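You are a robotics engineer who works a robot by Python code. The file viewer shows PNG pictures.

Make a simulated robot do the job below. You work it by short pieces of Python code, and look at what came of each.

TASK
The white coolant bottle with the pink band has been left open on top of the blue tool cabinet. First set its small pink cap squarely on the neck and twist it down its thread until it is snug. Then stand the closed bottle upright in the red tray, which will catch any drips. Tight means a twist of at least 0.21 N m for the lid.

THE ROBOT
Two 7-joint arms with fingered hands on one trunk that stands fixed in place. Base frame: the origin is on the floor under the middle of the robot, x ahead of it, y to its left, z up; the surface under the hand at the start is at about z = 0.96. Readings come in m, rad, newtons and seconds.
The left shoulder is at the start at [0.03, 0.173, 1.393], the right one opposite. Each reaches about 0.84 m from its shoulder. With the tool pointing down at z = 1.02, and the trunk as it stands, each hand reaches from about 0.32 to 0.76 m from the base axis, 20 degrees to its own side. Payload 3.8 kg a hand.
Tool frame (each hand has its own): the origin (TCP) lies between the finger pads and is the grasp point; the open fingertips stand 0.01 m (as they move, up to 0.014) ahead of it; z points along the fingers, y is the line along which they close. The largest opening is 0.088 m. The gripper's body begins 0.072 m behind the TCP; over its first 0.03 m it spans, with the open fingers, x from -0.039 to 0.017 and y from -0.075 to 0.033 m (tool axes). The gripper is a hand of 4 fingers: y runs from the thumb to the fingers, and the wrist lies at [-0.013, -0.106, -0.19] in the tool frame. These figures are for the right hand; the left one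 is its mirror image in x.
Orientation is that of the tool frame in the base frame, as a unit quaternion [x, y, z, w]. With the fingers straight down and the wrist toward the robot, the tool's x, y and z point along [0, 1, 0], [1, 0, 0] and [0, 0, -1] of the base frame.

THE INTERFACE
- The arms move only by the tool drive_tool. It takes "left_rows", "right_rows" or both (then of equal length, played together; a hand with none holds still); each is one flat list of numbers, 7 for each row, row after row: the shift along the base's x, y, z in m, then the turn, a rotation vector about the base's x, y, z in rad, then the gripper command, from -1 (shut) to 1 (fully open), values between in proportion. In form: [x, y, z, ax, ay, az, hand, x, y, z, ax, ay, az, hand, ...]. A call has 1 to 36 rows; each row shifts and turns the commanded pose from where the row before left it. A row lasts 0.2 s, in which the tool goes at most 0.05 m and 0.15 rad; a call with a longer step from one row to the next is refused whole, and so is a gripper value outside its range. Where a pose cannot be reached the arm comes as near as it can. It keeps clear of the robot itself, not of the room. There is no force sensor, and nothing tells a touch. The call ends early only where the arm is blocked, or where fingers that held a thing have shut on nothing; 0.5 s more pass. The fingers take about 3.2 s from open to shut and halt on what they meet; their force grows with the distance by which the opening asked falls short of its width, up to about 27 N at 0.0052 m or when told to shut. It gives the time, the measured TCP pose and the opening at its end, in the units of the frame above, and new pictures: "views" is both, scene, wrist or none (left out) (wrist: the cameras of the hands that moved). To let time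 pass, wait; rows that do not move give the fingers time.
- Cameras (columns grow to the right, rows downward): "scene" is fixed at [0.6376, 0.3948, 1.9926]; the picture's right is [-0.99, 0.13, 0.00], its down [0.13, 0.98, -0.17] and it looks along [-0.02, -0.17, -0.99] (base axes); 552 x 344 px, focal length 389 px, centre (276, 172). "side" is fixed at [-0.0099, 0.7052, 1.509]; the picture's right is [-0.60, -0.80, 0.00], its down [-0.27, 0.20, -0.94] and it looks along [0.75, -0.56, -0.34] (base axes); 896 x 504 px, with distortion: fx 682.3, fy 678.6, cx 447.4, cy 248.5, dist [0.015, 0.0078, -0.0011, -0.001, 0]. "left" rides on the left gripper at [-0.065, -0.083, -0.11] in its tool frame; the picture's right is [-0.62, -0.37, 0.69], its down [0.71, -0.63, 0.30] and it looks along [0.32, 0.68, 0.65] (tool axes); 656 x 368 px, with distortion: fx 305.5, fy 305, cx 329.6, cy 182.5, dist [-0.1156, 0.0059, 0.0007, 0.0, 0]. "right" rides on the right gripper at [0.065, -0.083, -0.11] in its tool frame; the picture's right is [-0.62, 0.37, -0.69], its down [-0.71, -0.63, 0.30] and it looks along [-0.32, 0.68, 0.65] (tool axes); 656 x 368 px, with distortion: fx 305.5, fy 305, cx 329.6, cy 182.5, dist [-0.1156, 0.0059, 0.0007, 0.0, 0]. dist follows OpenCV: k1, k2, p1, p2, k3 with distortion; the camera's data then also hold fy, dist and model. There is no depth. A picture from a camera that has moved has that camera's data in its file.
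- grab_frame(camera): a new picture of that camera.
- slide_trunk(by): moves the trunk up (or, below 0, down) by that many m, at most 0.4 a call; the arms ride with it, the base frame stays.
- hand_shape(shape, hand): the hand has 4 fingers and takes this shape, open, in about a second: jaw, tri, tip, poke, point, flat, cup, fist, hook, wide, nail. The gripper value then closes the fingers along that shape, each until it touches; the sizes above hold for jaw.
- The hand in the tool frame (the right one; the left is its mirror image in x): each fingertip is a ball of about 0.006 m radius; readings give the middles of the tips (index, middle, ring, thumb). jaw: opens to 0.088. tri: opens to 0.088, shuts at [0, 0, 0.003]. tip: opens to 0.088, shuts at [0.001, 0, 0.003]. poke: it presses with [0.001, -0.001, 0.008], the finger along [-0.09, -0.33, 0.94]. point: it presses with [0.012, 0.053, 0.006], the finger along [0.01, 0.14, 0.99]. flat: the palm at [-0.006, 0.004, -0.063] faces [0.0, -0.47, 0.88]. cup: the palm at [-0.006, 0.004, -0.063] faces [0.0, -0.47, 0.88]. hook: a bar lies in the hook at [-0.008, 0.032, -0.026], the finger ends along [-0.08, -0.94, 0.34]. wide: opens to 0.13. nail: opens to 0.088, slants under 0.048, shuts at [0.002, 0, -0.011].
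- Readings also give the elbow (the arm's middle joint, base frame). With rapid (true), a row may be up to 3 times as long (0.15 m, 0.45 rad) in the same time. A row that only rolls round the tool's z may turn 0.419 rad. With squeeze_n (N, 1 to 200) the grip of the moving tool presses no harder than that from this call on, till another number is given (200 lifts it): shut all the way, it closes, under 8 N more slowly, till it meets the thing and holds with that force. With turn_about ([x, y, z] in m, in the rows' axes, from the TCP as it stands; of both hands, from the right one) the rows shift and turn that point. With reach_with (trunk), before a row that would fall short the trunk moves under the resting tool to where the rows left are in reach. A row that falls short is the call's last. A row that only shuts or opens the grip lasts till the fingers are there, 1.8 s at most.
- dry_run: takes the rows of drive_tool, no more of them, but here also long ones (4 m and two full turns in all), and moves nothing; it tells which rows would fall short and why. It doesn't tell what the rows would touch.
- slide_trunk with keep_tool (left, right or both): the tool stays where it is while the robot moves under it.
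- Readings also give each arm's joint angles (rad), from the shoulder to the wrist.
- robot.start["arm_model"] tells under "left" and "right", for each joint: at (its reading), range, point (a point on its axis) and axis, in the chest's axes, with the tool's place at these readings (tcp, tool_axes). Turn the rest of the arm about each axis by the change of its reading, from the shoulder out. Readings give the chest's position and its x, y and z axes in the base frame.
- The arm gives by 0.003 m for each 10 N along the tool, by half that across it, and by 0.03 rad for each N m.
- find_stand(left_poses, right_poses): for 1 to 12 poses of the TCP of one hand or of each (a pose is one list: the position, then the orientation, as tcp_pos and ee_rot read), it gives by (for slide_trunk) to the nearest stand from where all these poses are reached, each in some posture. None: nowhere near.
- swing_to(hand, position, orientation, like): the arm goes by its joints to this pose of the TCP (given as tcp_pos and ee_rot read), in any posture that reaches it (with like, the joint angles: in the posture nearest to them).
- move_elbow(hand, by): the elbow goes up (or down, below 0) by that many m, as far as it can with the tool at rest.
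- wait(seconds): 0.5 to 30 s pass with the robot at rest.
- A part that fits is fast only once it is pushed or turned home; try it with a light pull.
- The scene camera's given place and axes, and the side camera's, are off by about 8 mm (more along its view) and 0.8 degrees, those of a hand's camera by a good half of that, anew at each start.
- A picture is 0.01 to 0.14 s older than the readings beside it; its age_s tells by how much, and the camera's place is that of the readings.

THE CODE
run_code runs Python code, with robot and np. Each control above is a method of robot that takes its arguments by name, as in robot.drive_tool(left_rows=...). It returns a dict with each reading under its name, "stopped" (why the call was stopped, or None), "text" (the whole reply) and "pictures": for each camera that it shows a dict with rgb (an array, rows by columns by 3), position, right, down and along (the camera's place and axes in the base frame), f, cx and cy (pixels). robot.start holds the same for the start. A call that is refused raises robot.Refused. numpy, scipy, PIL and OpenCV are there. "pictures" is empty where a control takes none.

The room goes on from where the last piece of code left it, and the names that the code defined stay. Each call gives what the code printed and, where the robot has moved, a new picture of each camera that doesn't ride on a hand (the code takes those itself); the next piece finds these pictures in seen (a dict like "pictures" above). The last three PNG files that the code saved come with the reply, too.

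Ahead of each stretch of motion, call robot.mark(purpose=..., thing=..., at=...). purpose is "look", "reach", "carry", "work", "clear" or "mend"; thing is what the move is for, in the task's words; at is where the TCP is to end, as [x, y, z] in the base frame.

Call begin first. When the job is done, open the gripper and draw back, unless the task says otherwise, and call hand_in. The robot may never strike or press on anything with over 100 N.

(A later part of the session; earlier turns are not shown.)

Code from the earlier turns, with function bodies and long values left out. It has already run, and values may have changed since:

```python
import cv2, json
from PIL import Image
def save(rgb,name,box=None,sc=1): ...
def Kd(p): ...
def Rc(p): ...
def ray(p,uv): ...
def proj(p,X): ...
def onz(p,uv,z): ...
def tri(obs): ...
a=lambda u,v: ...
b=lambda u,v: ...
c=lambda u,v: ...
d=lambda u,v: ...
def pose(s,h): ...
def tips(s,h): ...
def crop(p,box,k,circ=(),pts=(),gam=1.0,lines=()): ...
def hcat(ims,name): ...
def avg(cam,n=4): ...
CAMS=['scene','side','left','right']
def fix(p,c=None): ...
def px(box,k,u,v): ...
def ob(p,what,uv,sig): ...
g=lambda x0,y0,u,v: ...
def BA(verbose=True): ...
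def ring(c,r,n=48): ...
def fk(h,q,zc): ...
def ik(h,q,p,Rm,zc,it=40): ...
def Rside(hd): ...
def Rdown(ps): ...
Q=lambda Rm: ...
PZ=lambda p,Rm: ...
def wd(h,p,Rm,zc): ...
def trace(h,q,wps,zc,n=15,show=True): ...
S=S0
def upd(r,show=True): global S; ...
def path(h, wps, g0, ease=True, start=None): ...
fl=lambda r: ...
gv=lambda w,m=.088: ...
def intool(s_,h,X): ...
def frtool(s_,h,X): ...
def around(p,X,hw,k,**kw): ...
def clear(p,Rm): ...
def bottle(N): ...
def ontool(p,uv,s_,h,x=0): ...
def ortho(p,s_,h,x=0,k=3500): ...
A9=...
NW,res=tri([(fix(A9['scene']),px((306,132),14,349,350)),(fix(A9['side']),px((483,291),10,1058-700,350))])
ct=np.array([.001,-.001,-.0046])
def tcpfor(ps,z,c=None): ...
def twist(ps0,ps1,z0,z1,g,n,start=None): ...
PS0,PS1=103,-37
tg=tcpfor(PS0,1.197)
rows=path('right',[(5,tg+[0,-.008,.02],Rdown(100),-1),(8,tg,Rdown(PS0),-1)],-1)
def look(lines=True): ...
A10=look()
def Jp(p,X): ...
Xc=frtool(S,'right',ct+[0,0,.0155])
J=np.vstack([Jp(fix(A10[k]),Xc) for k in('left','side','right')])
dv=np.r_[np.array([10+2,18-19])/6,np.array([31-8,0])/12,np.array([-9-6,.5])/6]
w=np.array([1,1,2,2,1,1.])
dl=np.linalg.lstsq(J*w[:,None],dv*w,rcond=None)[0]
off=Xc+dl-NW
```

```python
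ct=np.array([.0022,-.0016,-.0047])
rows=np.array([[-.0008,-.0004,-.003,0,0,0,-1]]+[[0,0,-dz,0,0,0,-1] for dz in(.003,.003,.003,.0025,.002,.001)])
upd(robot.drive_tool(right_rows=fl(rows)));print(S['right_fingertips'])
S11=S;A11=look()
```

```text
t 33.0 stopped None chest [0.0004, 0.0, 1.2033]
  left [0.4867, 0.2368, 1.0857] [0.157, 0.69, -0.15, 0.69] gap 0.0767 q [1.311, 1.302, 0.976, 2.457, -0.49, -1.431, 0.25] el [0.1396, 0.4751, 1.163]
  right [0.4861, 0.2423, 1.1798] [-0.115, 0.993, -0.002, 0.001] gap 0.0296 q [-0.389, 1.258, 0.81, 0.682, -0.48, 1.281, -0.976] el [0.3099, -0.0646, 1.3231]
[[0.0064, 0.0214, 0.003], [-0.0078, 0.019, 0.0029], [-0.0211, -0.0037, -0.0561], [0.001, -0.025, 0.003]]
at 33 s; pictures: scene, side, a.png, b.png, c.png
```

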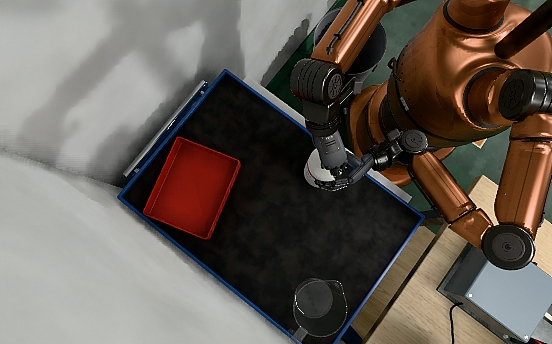

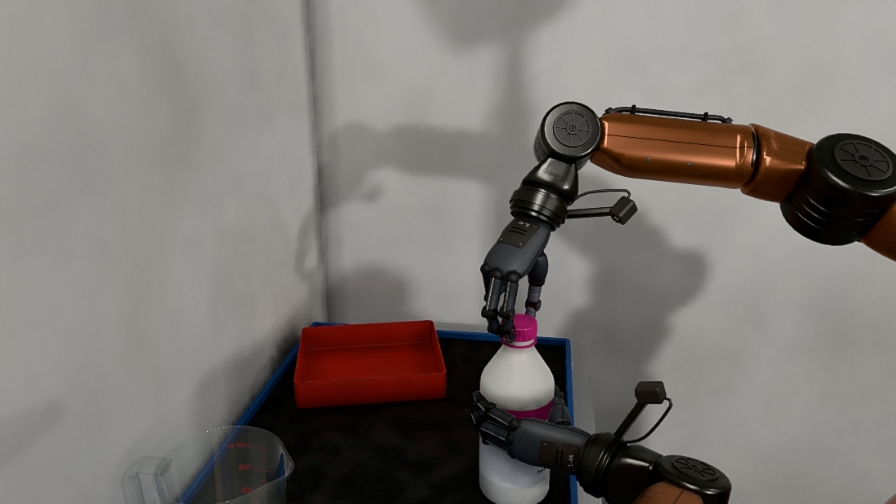

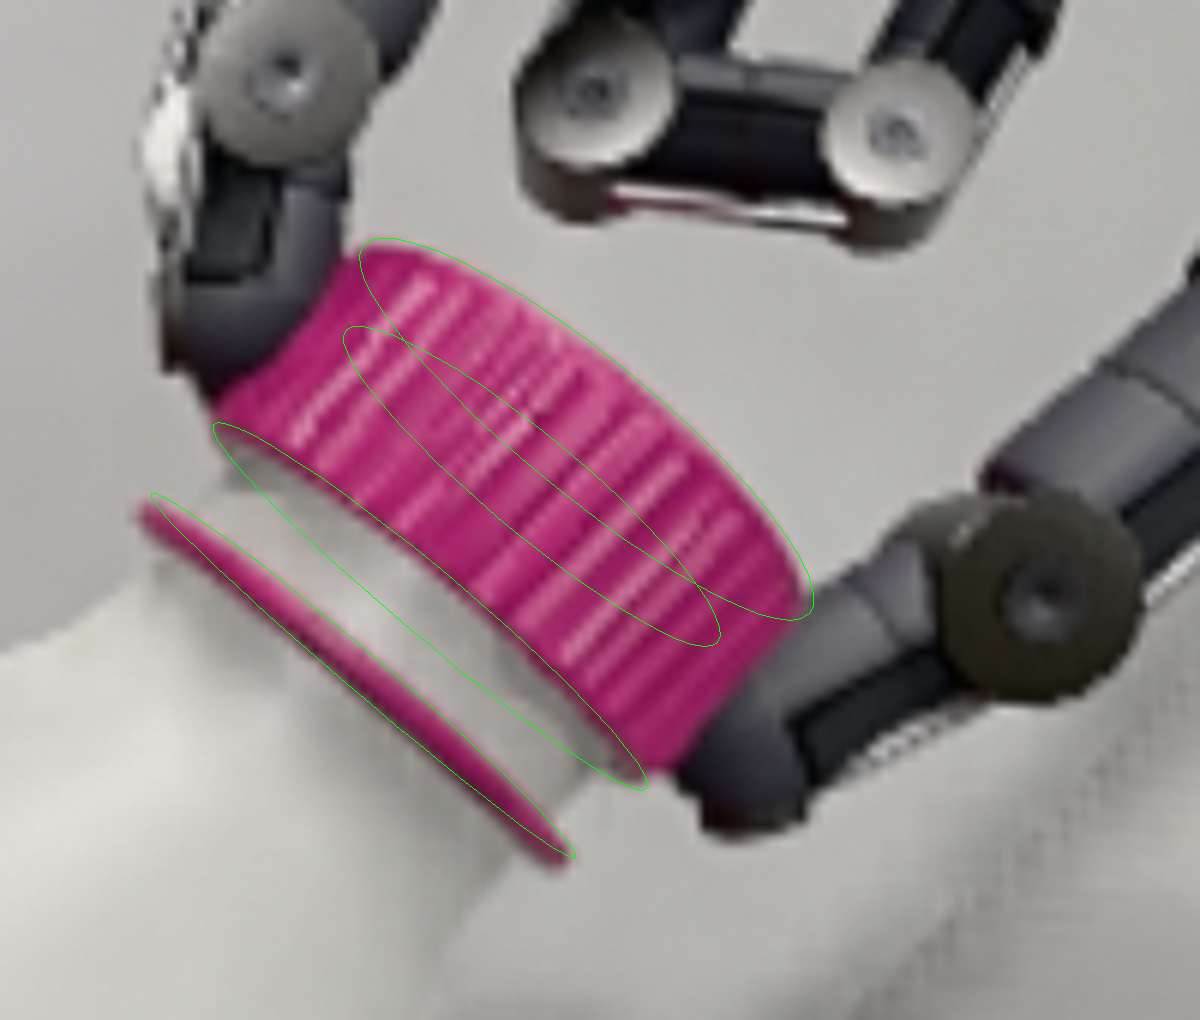

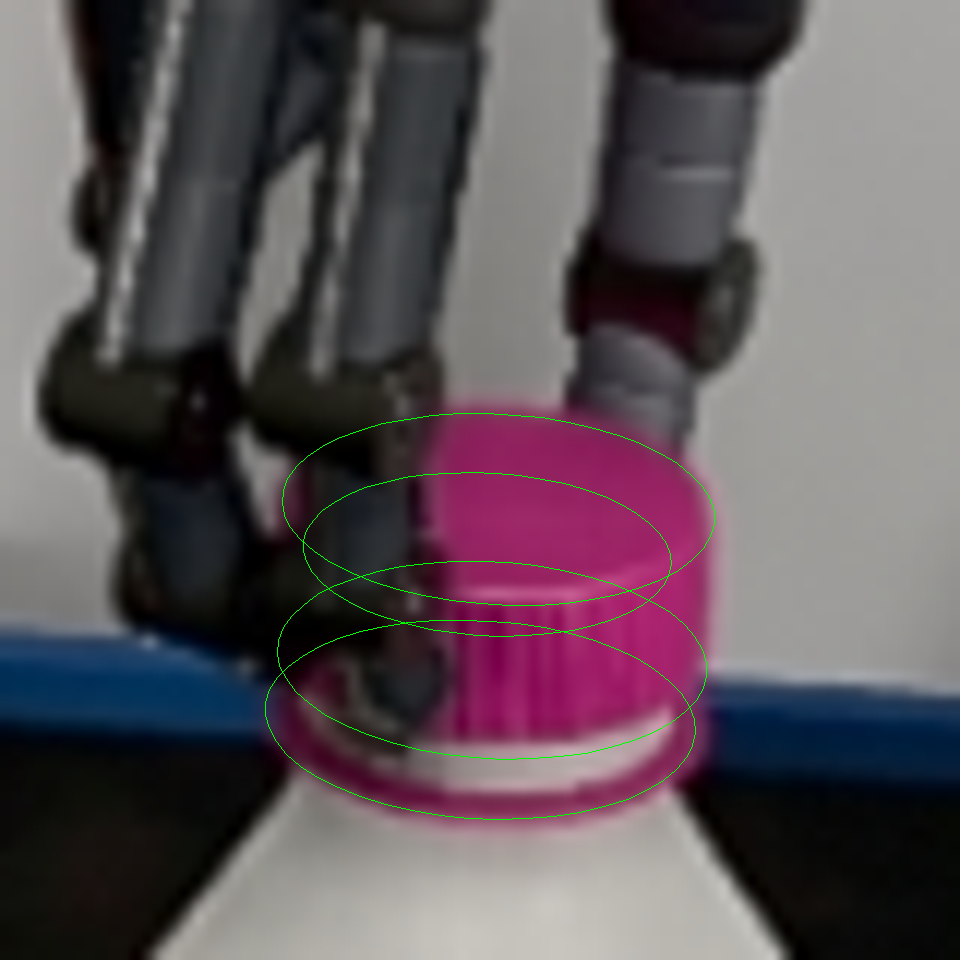

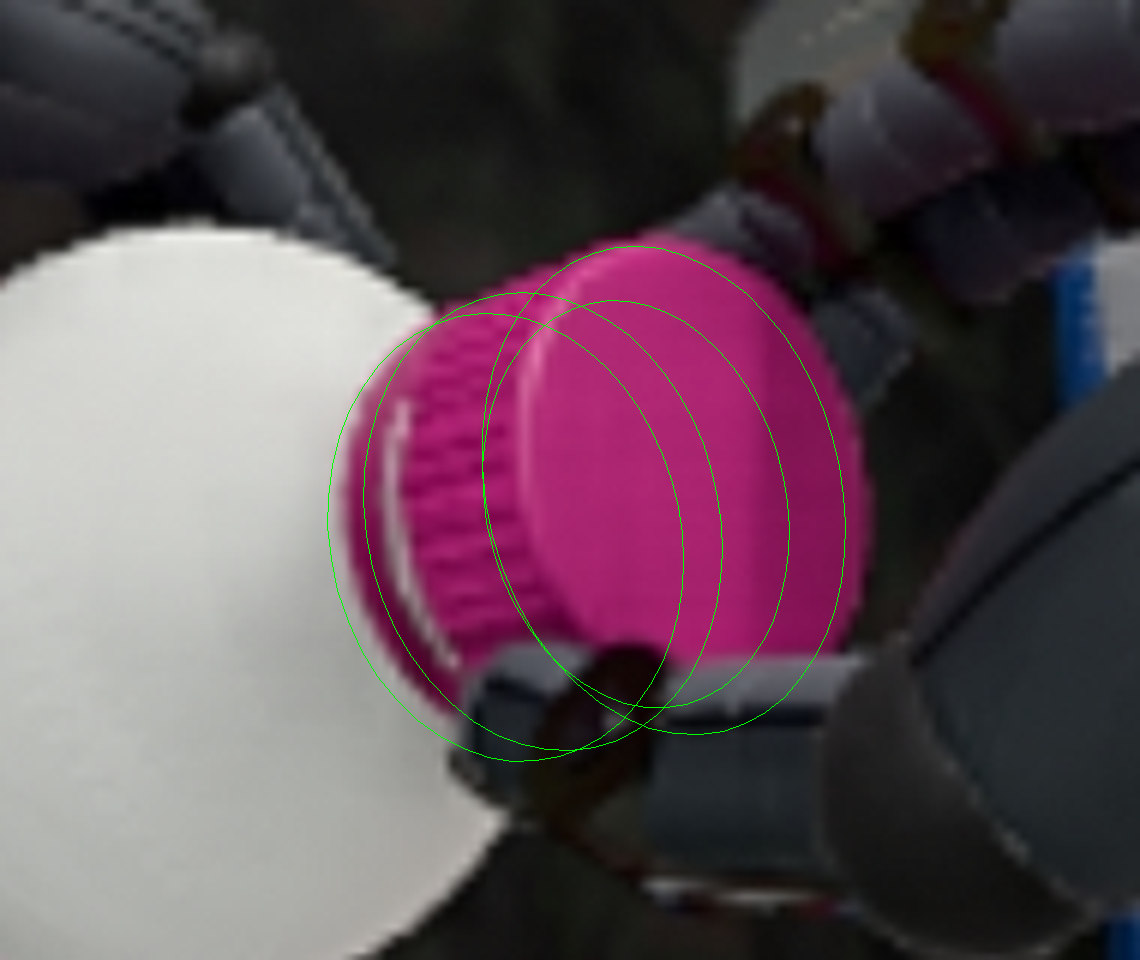

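```python
robot.mark(purpose='work',thing='pink cap',at=fl(tcpfor(PS1,1.177)))
def stroke(ps0,ps1,dz,g,n): return path('right',twist(ps0,ps1,0,dz,g,n),-1,False,start=(tcpfor(ps0,0),Rdown(ps0)))
def yaw(s_,h='right'):
    Rm=pose(s_,h)[1]; v=Rm[:,1] if h=='right' else Rm[:,2]; return round(float(np.degrees(np.arctan2(v[1],v[0]))),2)
rows=np.vstack([[[0,0,-.001,0,0,0,-1]]*2,stroke(PS0,PS1,-.001,-1,22)])
upd(robot.drive_tool(right_rows=fl(rows)));print(S['right_fingertips'],yaw(S),yaw(S,'left'))
S12=S;A12=look(False)
```

```text
t 38.2 stopped None chest [-0.0003, -0.0003, 1.2042]
  left [0.4866, 0.2367, 1.0859] [0.156, 0.69, -0.151, 0.691] gap 0.0766 q [1.311, 1.304, 0.974, 2.456, -0.49, -1.428, 0.253] el [0.1405, 0.4762, 1.1627]
  right [0.485, 0.2372, 1.1787] [0.894, 0.449, 0.0, -0.001] gap 0.0292 q [-1.019, 1.283, -0.279, 0.641, -0.592, 1.497, 1.574] el [0.2058, 0.059, 1.3498]
[[0.0057, 0.0199, 0.003], [-0.008, 0.0196, 0.002], [-0.0211, -0.0037, -0.0561], [0.001, -0.025, 0.003]] -36.66 -25.07
at 38 s; pictures: scene, side, a.png, b.png, c.png
```

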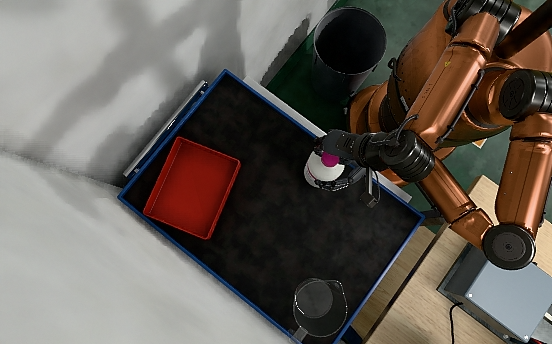

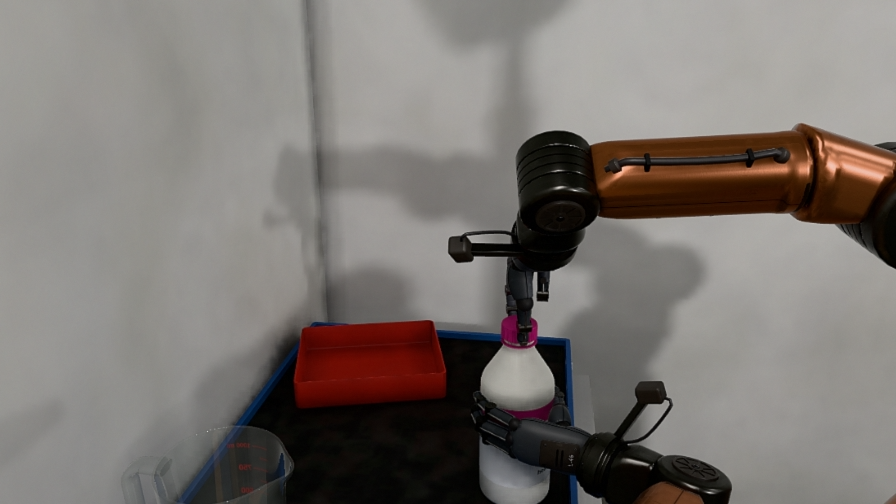

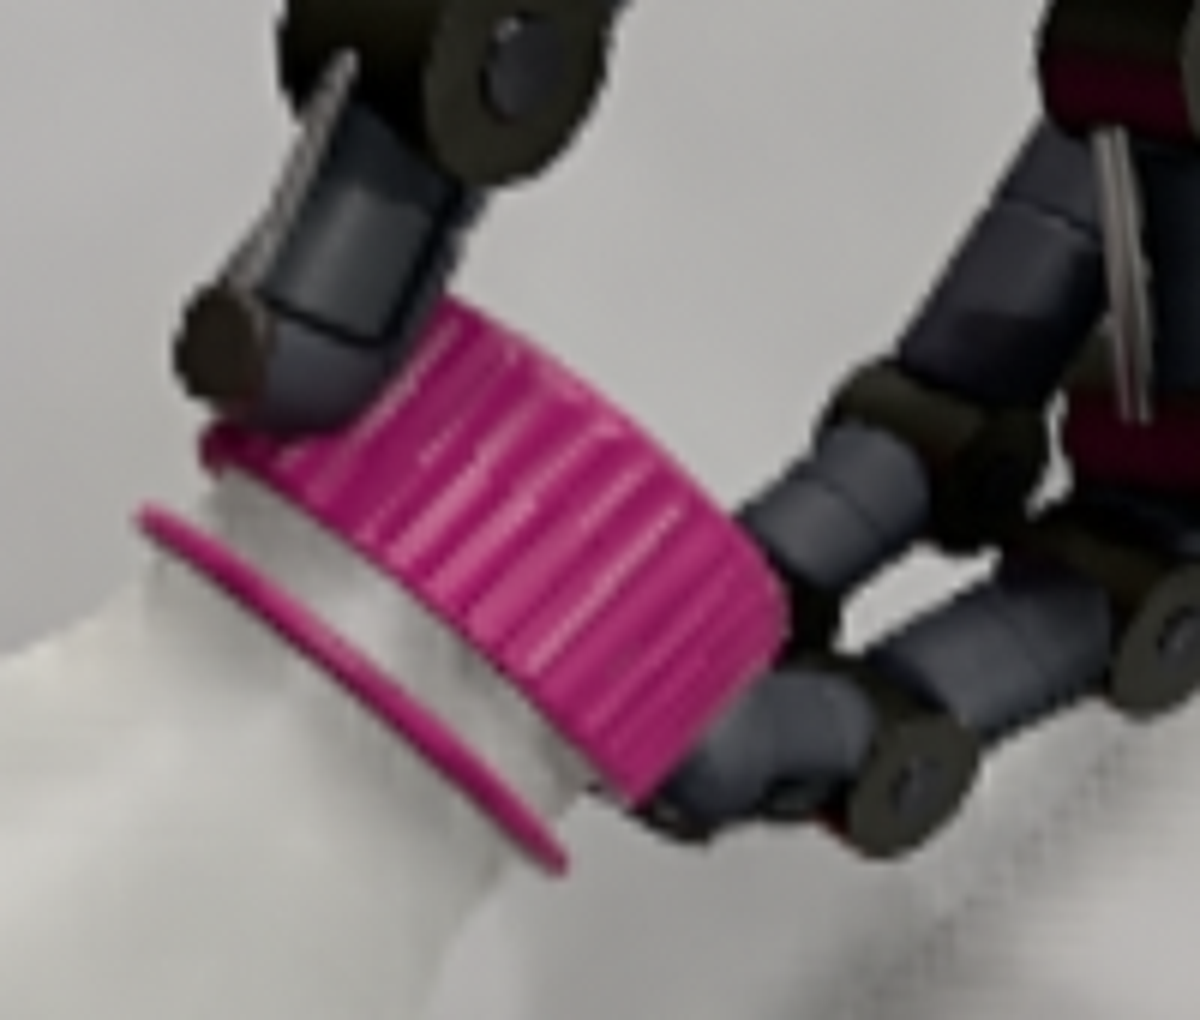

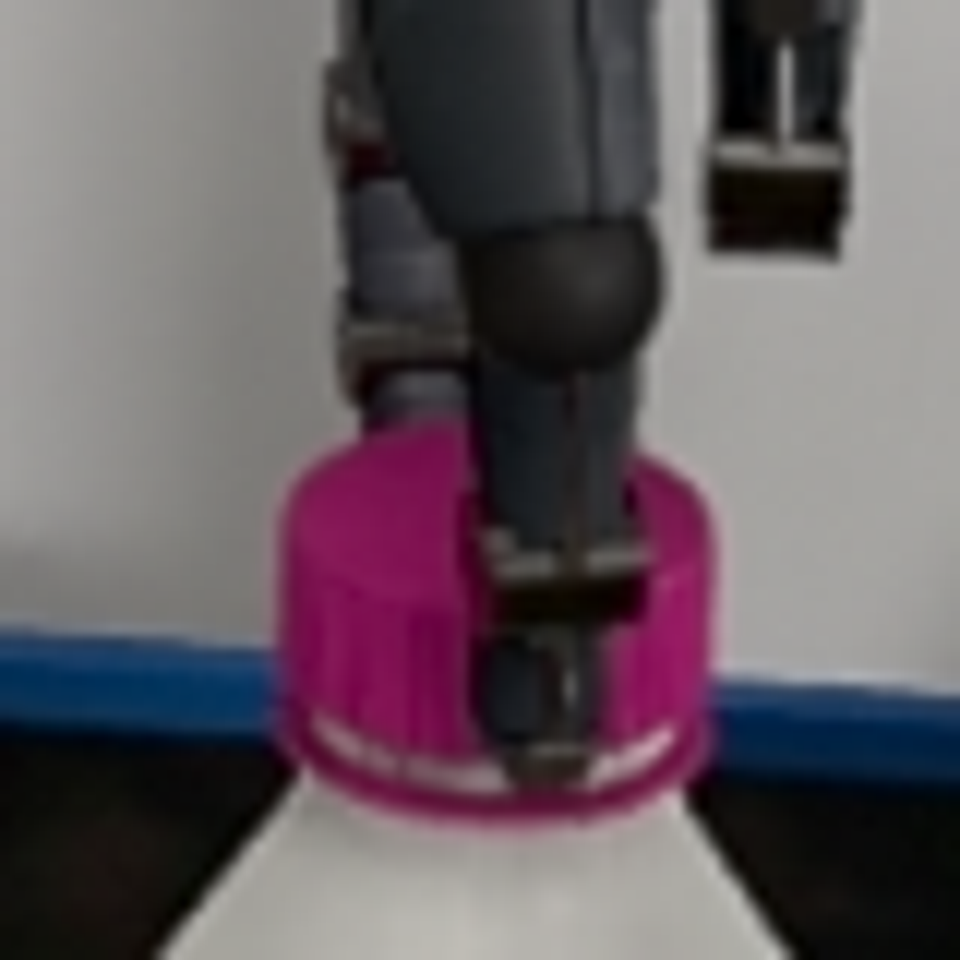

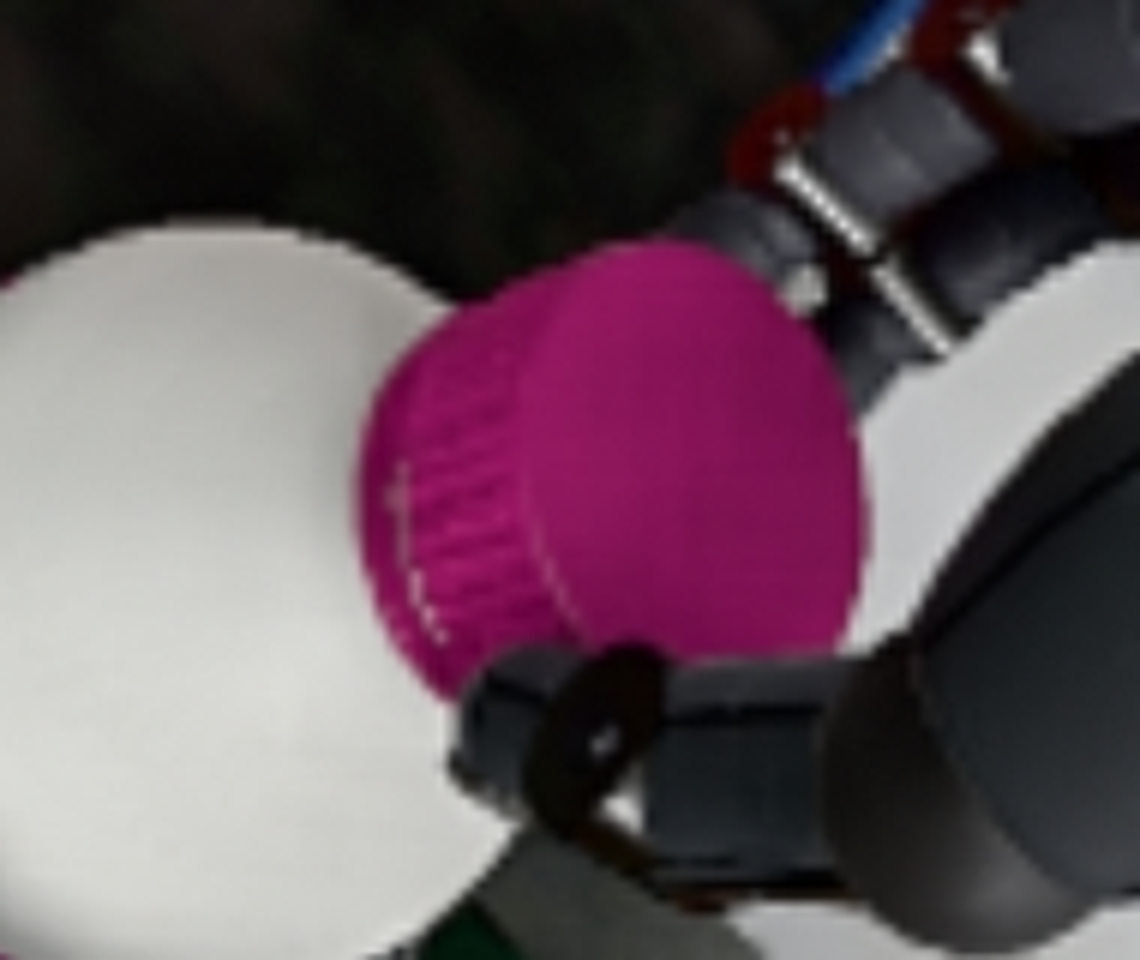

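```python
PL=fix(A11['left'])
def unwrap(A,r=.0197,z0=.010,z1=-.022,k=12000):
    v=PL['position']-NW;t0=np.arctan2(v[1],v[0])
    th=t0+np.radians(np.arange(-70,70,.25));zs=np.arange(z0,z1,-1/k);T,Z=np.meshgrid(th,zs)
    X=NW+np.c_[r*np.cos(T.ravel()),r*np.sin(T.ravel()),Z.ravel()]
    uv=proj(PL,X).reshape(*T.shape,2).astype(np.float32)
    return cv2.remap(A['left']['rgb'].astype(np.float32),uv[...,0],uv[...,1],cv2.INTER_CUBIC).clip(0,255)
def capgap(A):
    u=unwrap(A)[:,250:330].mean(1);m=(u[:,1]/(u[:,0]+1))<.68
    e=np.where(np.diff(m.astype(int)))[0]/12;return np.round(e,2),round(float(e[-1]-e[-3]),2)
go=gv(.054)
rows=np.vstack([[[0,0,0,0,0,0,go]],stroke(PS1,PS0,.0015,go,19)])
robot.mark(purpose='work',thing='pink cap',at=fl(tcpfor(PS0,1.1785)))
upd(robot.drive_tool(right_rows=fl(rows)));print(S['right_fingertips'],yaw(S),yaw(S,'left'))
S13=S;A13=look(False)
print([capgap(A) for A in(A11,A12,A13)])
Image.fromarray(np.hstack([unwrap(A) for A in(A11,A12,A13)]).astype(np.uint8)).save('b.png')
```

```text
t 43.4 stopped None chest [-0.0008, 0.0001, 1.2037]
  left [0.4871, 0.2368, 1.0859] [0.154, 0.691, -0.151, 0.69] gap 0.0776 q [1.309, 1.302, 0.977, 2.456, -0.485, -1.429, 0.251] el [0.1411, 0.4762, 1.1644]
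  right [0.4844, 0.2432, 1.1782] [-0.117, 0.993, 0.0, 0.003] gap 0.056 q [-0.382, 1.255, 0.808, 0.702, -0.476, 1.265, -0.979] el [0.313, -0.0684, 1.3215]
[[0.0063, 0.033, 0.003], [-0.0068, 0.0332, 0.0031], [-0.0208, -0.0056, -0.0468], [-0.0005, -0.0342, 0.0027]] 103.44 -24.91
[(array([ 5.  , 21.  , 27.08, 29.25]), 8.25), (array([ 6.83, 22.83, 27.33, 29.5 ]), 6.67), (array([ 6.83, 22.75, 27.17, 29.42]), 6.67)]
at 43 s; pictures: scene, side, a.png, c.png, b.png
```

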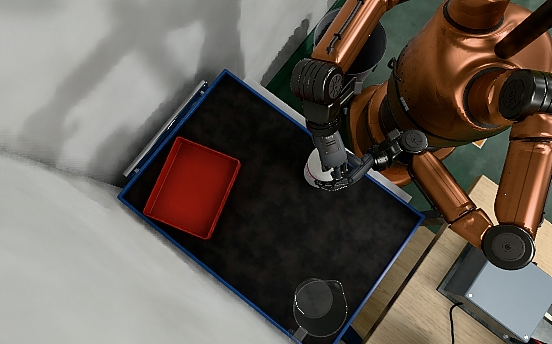

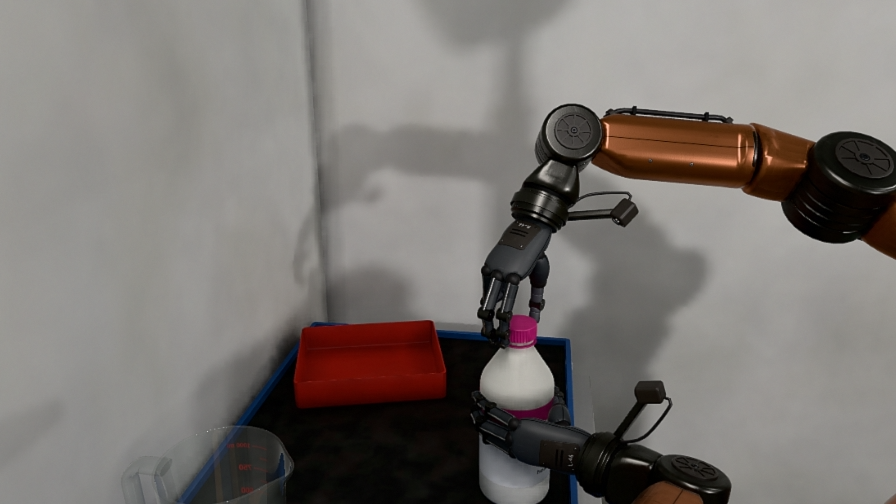

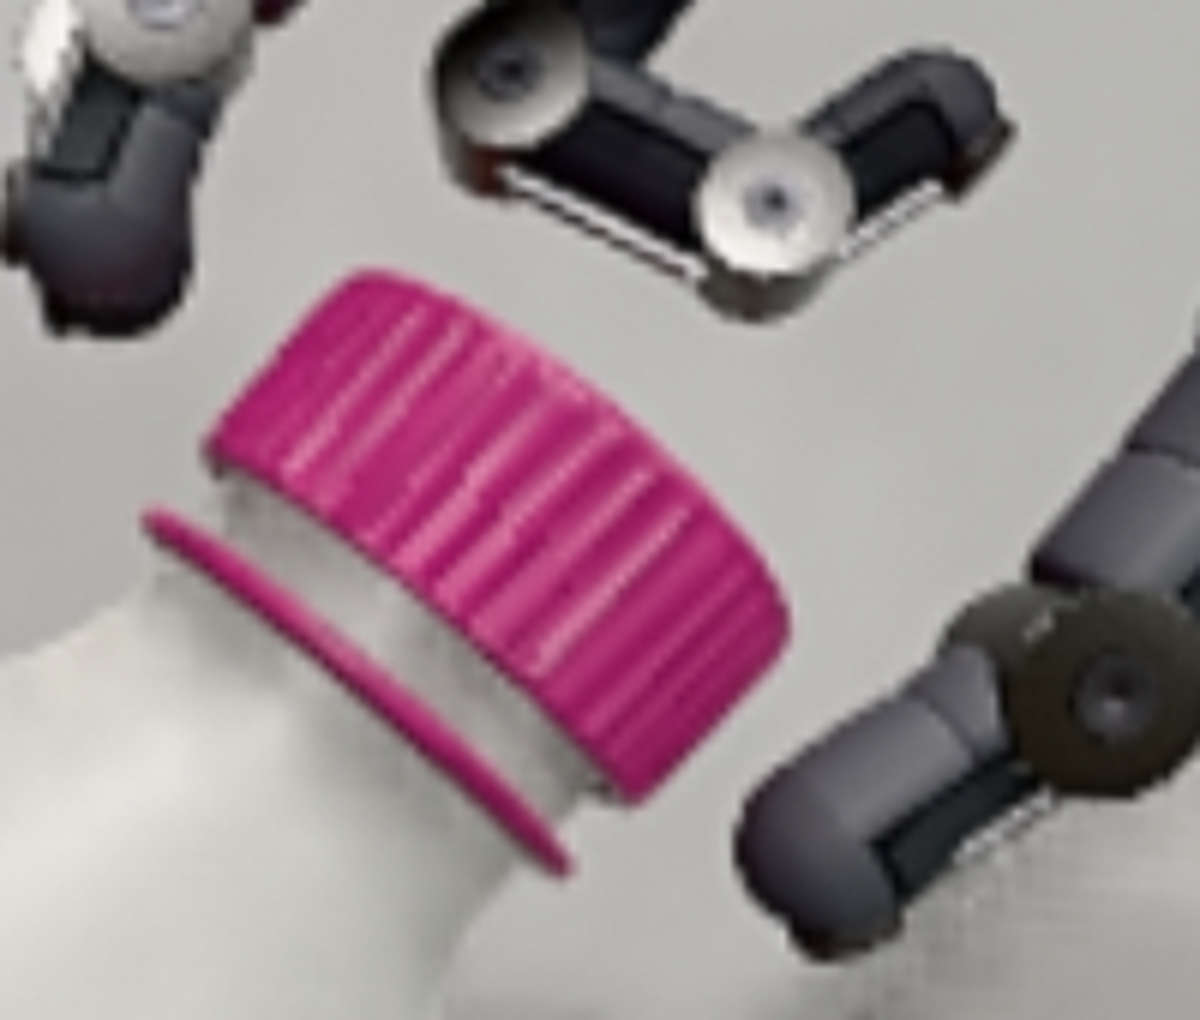

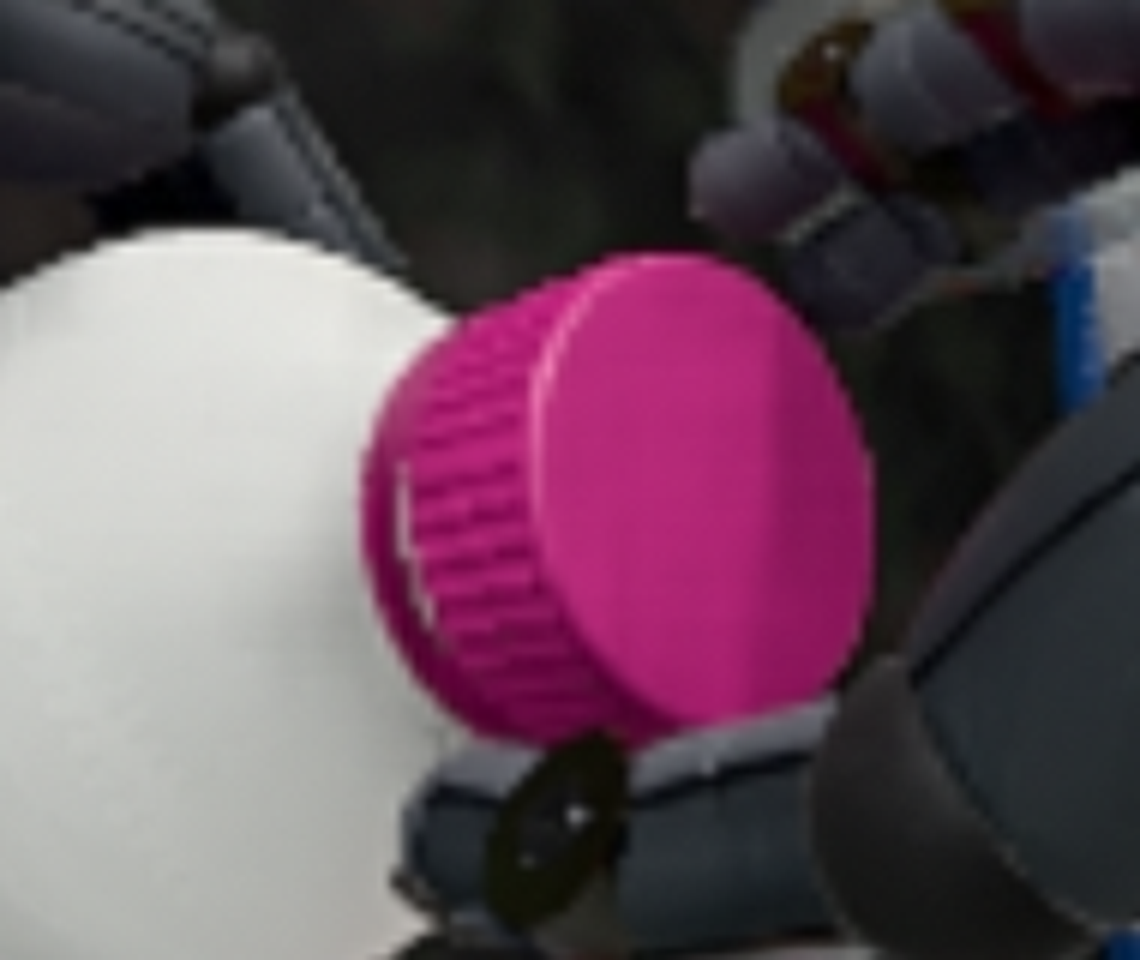

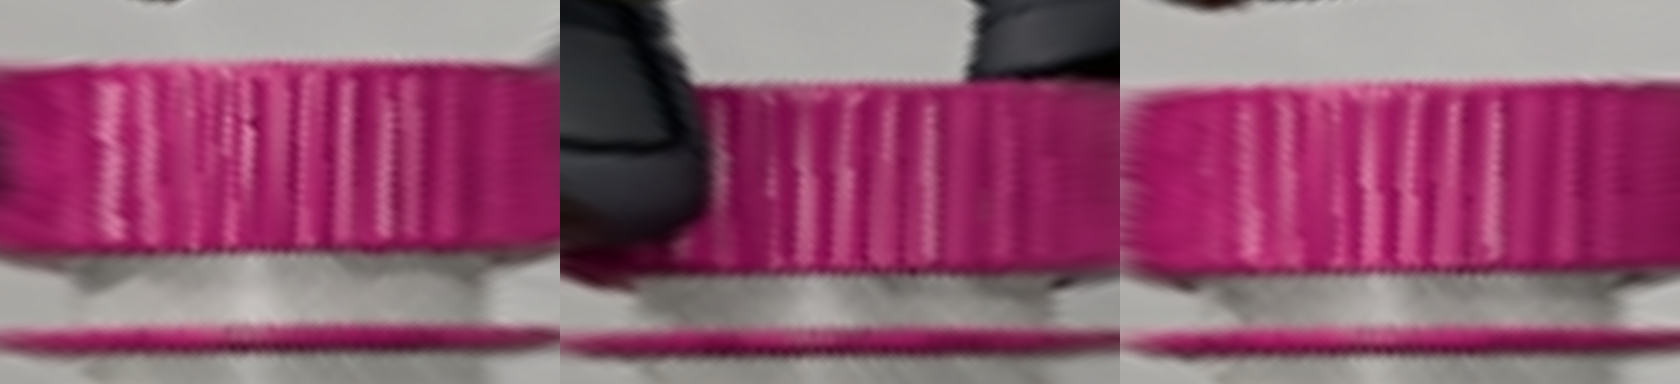

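```python
robot.mark(purpose='work',thing='pink cap',at=fl(tcpfor(PS1,1.177)))
upd(robot.drive_tool(right_rows=[.001,-.0006,0,0,0,0,-1, 0,0,0,0,0,0,-1]));print(S['right_fingertips'],yaw(S),yaw(S,'left'))
S14=S;A14=look(False)
if S['right_finger_gap']<.034:
    upd(robot.drive_tool(right_rows=fl(stroke(PS0,PS1,-.002,-1,22))));print(S['right_fingertips'],yaw(S),yaw(S,'left'))
    S15=S;A15=look(False)
    print([capgap(A) for A in(A13,A14,A15)])
    Image.fromarray(np.hstack([unwrap(A) for A in(A13,A14,A15)]).astype(np.uint8)).save('b.png')
    hcat([crop(A['left'],(140,200,440,368),2.5) for A in(A9,A15)],'d.png')
```

```text
t 44.2 stopped None chest [-0.0008, -0.0001, 1.2037]
  left [0.4871, 0.2368, 1.0858] [0.154, 0.691, -0.151, 0.69] gap 0.0777 q [1.311, 1.302, 0.977, 2.456, -0.487, -1.429, 0.251] el [0.1411, 0.4762, 1.1644]
  right [0.4866, 0.2409, 1.1793] [-0.116, 0.993, 0.0, 0.003] gap 0.0392 q [-0.38, 1.253, 0.808, 0.698, -0.476, 1.269, -0.979] el [0.313, -0.0684, 1.3215]
[[0.0067, 0.0227, 0.0035], [-0.0067, 0.0234, 0.0029], [-0.0208, -0.0056, -0.0468], [0.0014, -0.0272, 0.0038]] 103.33 -24.91
at 44 s; pictures: scene, side, a.png, b.png, c.png
```

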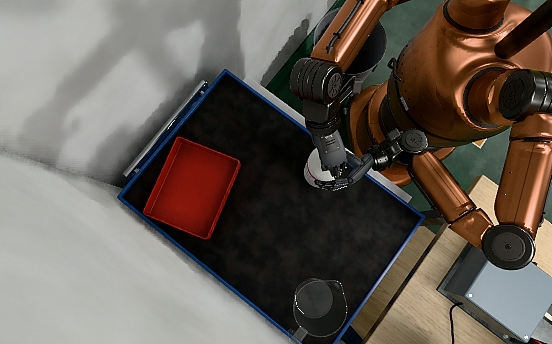

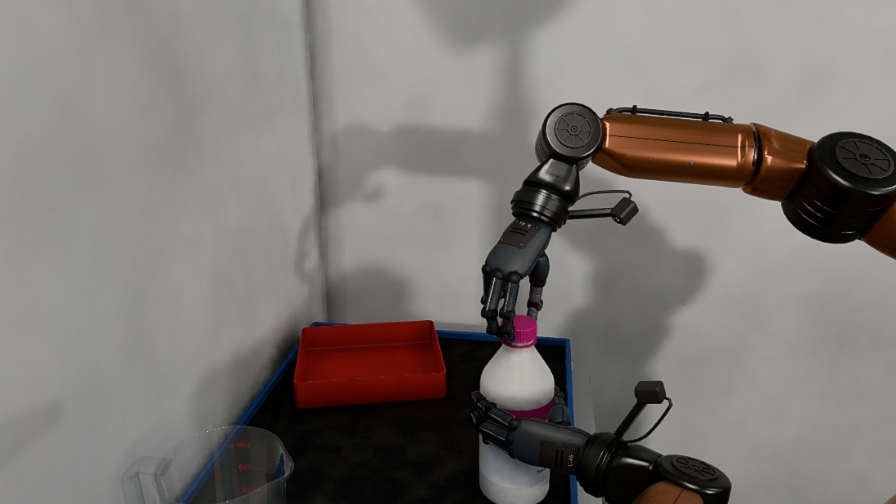

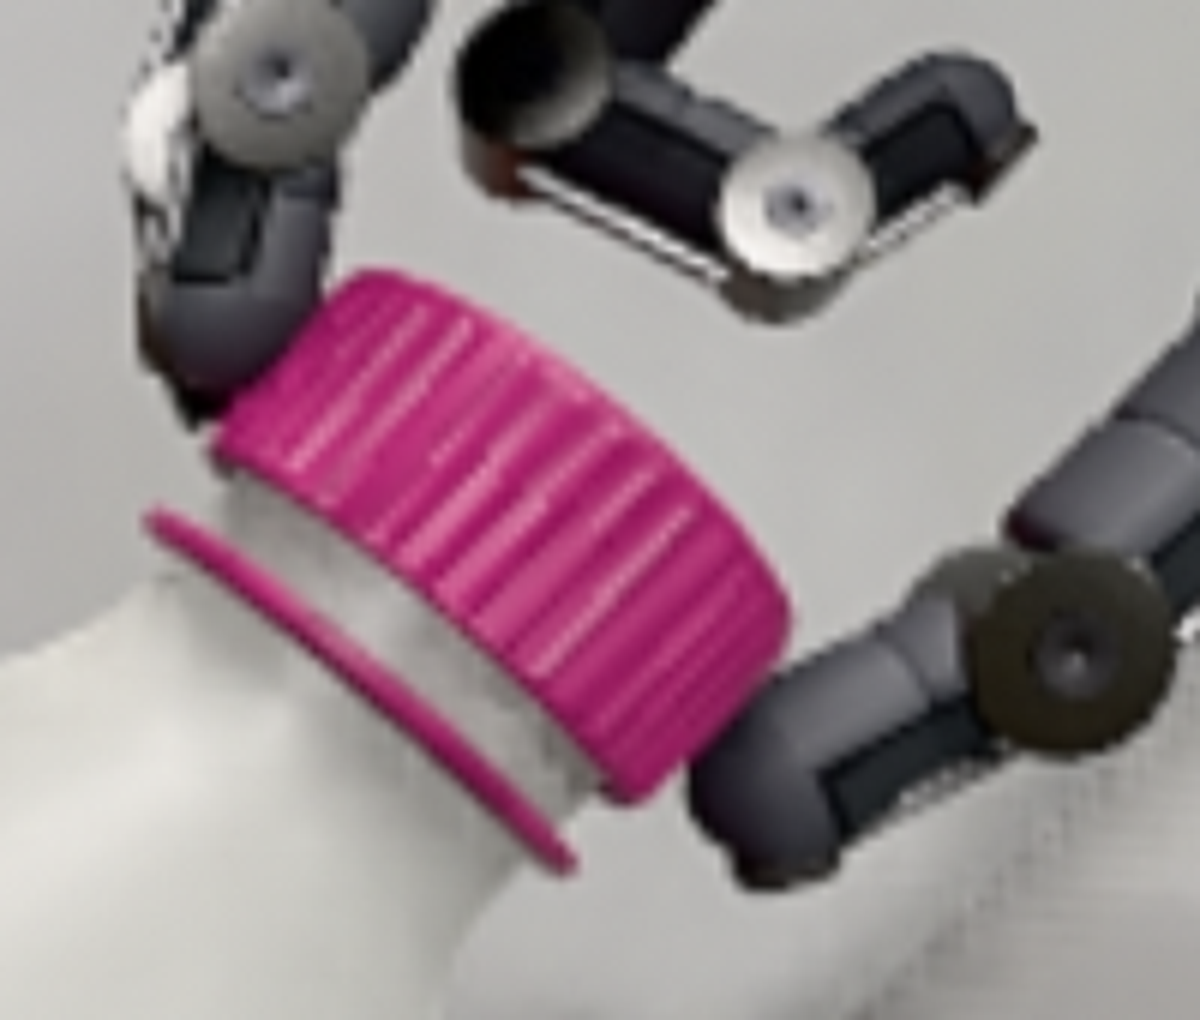

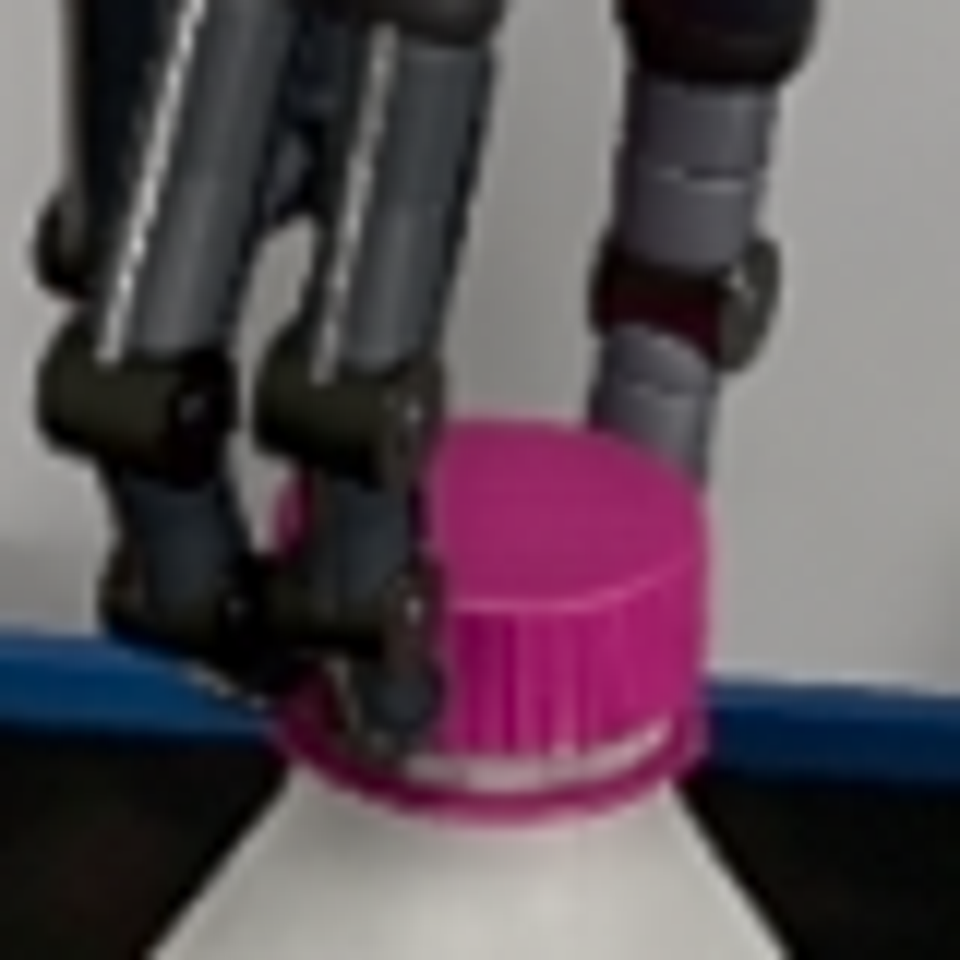

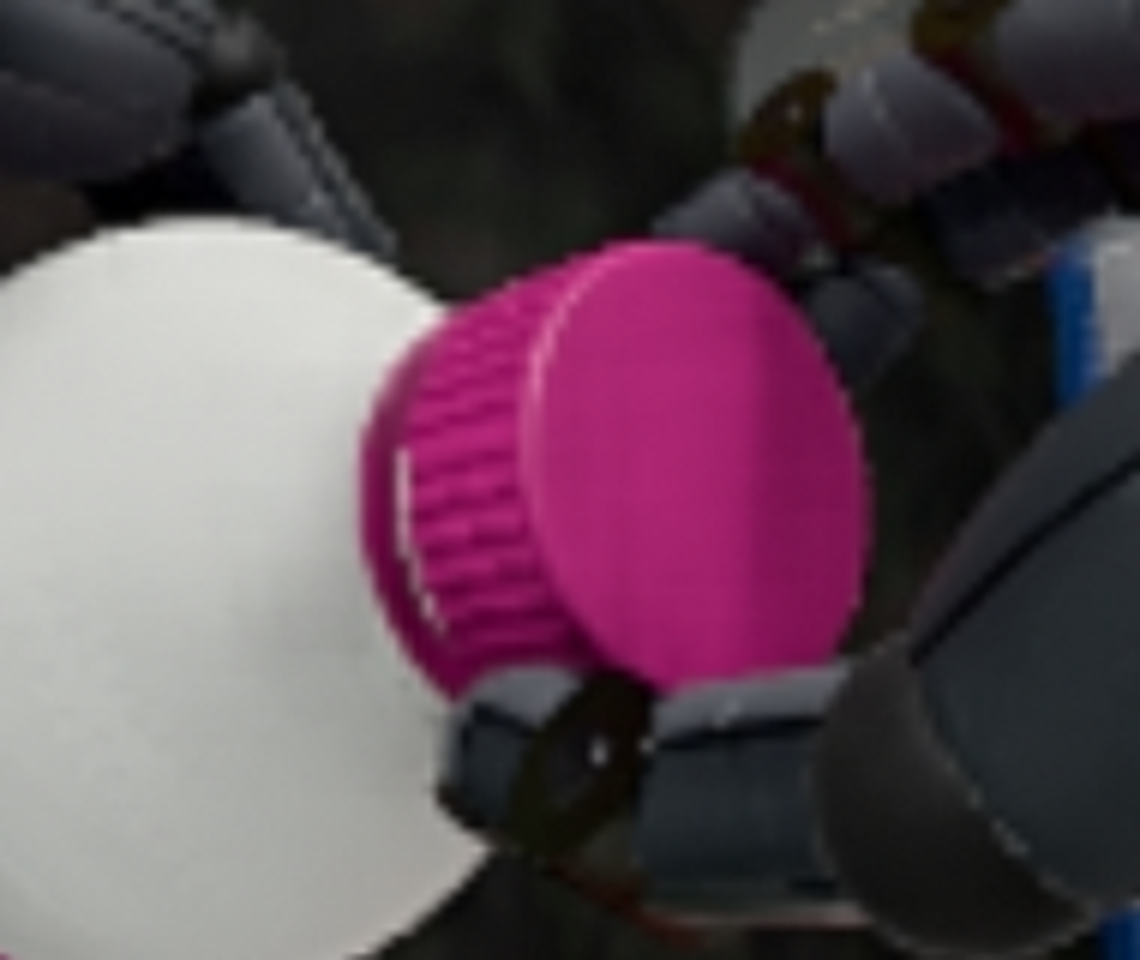

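```python
A14={k:avg(k) for k in CAMS}
rows=np.vstack([[[0,0,0,0,0,0,-1]]*2,stroke(PS0,PS1,-.002,-1,22)])
upd(robot.drive_tool(right_rows=fl(rows)));print(S['right_fingertips'],yaw(S),yaw(S,'left'))
S15=S;A15=look(False)
print([capgap(A) for A in(A13,A14,A15)])
Image.fromarray(np.hstack([unwrap(A) for A in(A13,A14,A15)]).astype(np.uint8)).save('b.png')
hcat([crop(A['right'],(250,160,400,320),5) for A in(A14,A15)],'c.png')
hcat([crop(A['left'],(140,200,440,368),2.5) for A in(A9,A15)],'d.png')
```

```text
t 49.4 stopped None chest [0.0004, -0.0003, 1.2008]
  left [0.487, 0.2369, 1.086] [0.158, 0.689, -0.155, 0.69] gap 0.0785 q [1.314, 1.295, 0.979, 2.459, -0.489, -1.415, 0.257] el [0.1382, 0.4775, 1.164]
  right [0.4857, 0.2387, 1.1761] [0.892, 0.452, -0.001, -0.001] gap 0.0286 q [-1.011, 1.283, -0.25, 0.632, -0.621, 1.504, 1.573] el [0.2068, 0.058, 1.3464]
[[0.0081, 0.0199, 0.0031], [-0.0069, 0.0214, 0.0024], [-0.0211, -0.0037, -0.0552], [-0.004, -0.024, 0.0019]] -36.25 -25.58
[(array([ 6.83, 22.75, 27.17, 29.42]), 6.67), (array([ 6.58, 22.58, 27.  , 29.25]), 6.67), (array([ 8.17, 24.17, 27.25, 29.5 ]), 5.33)]
at 49 s; pictures: scene, side, b.png, c.png, d.png
```

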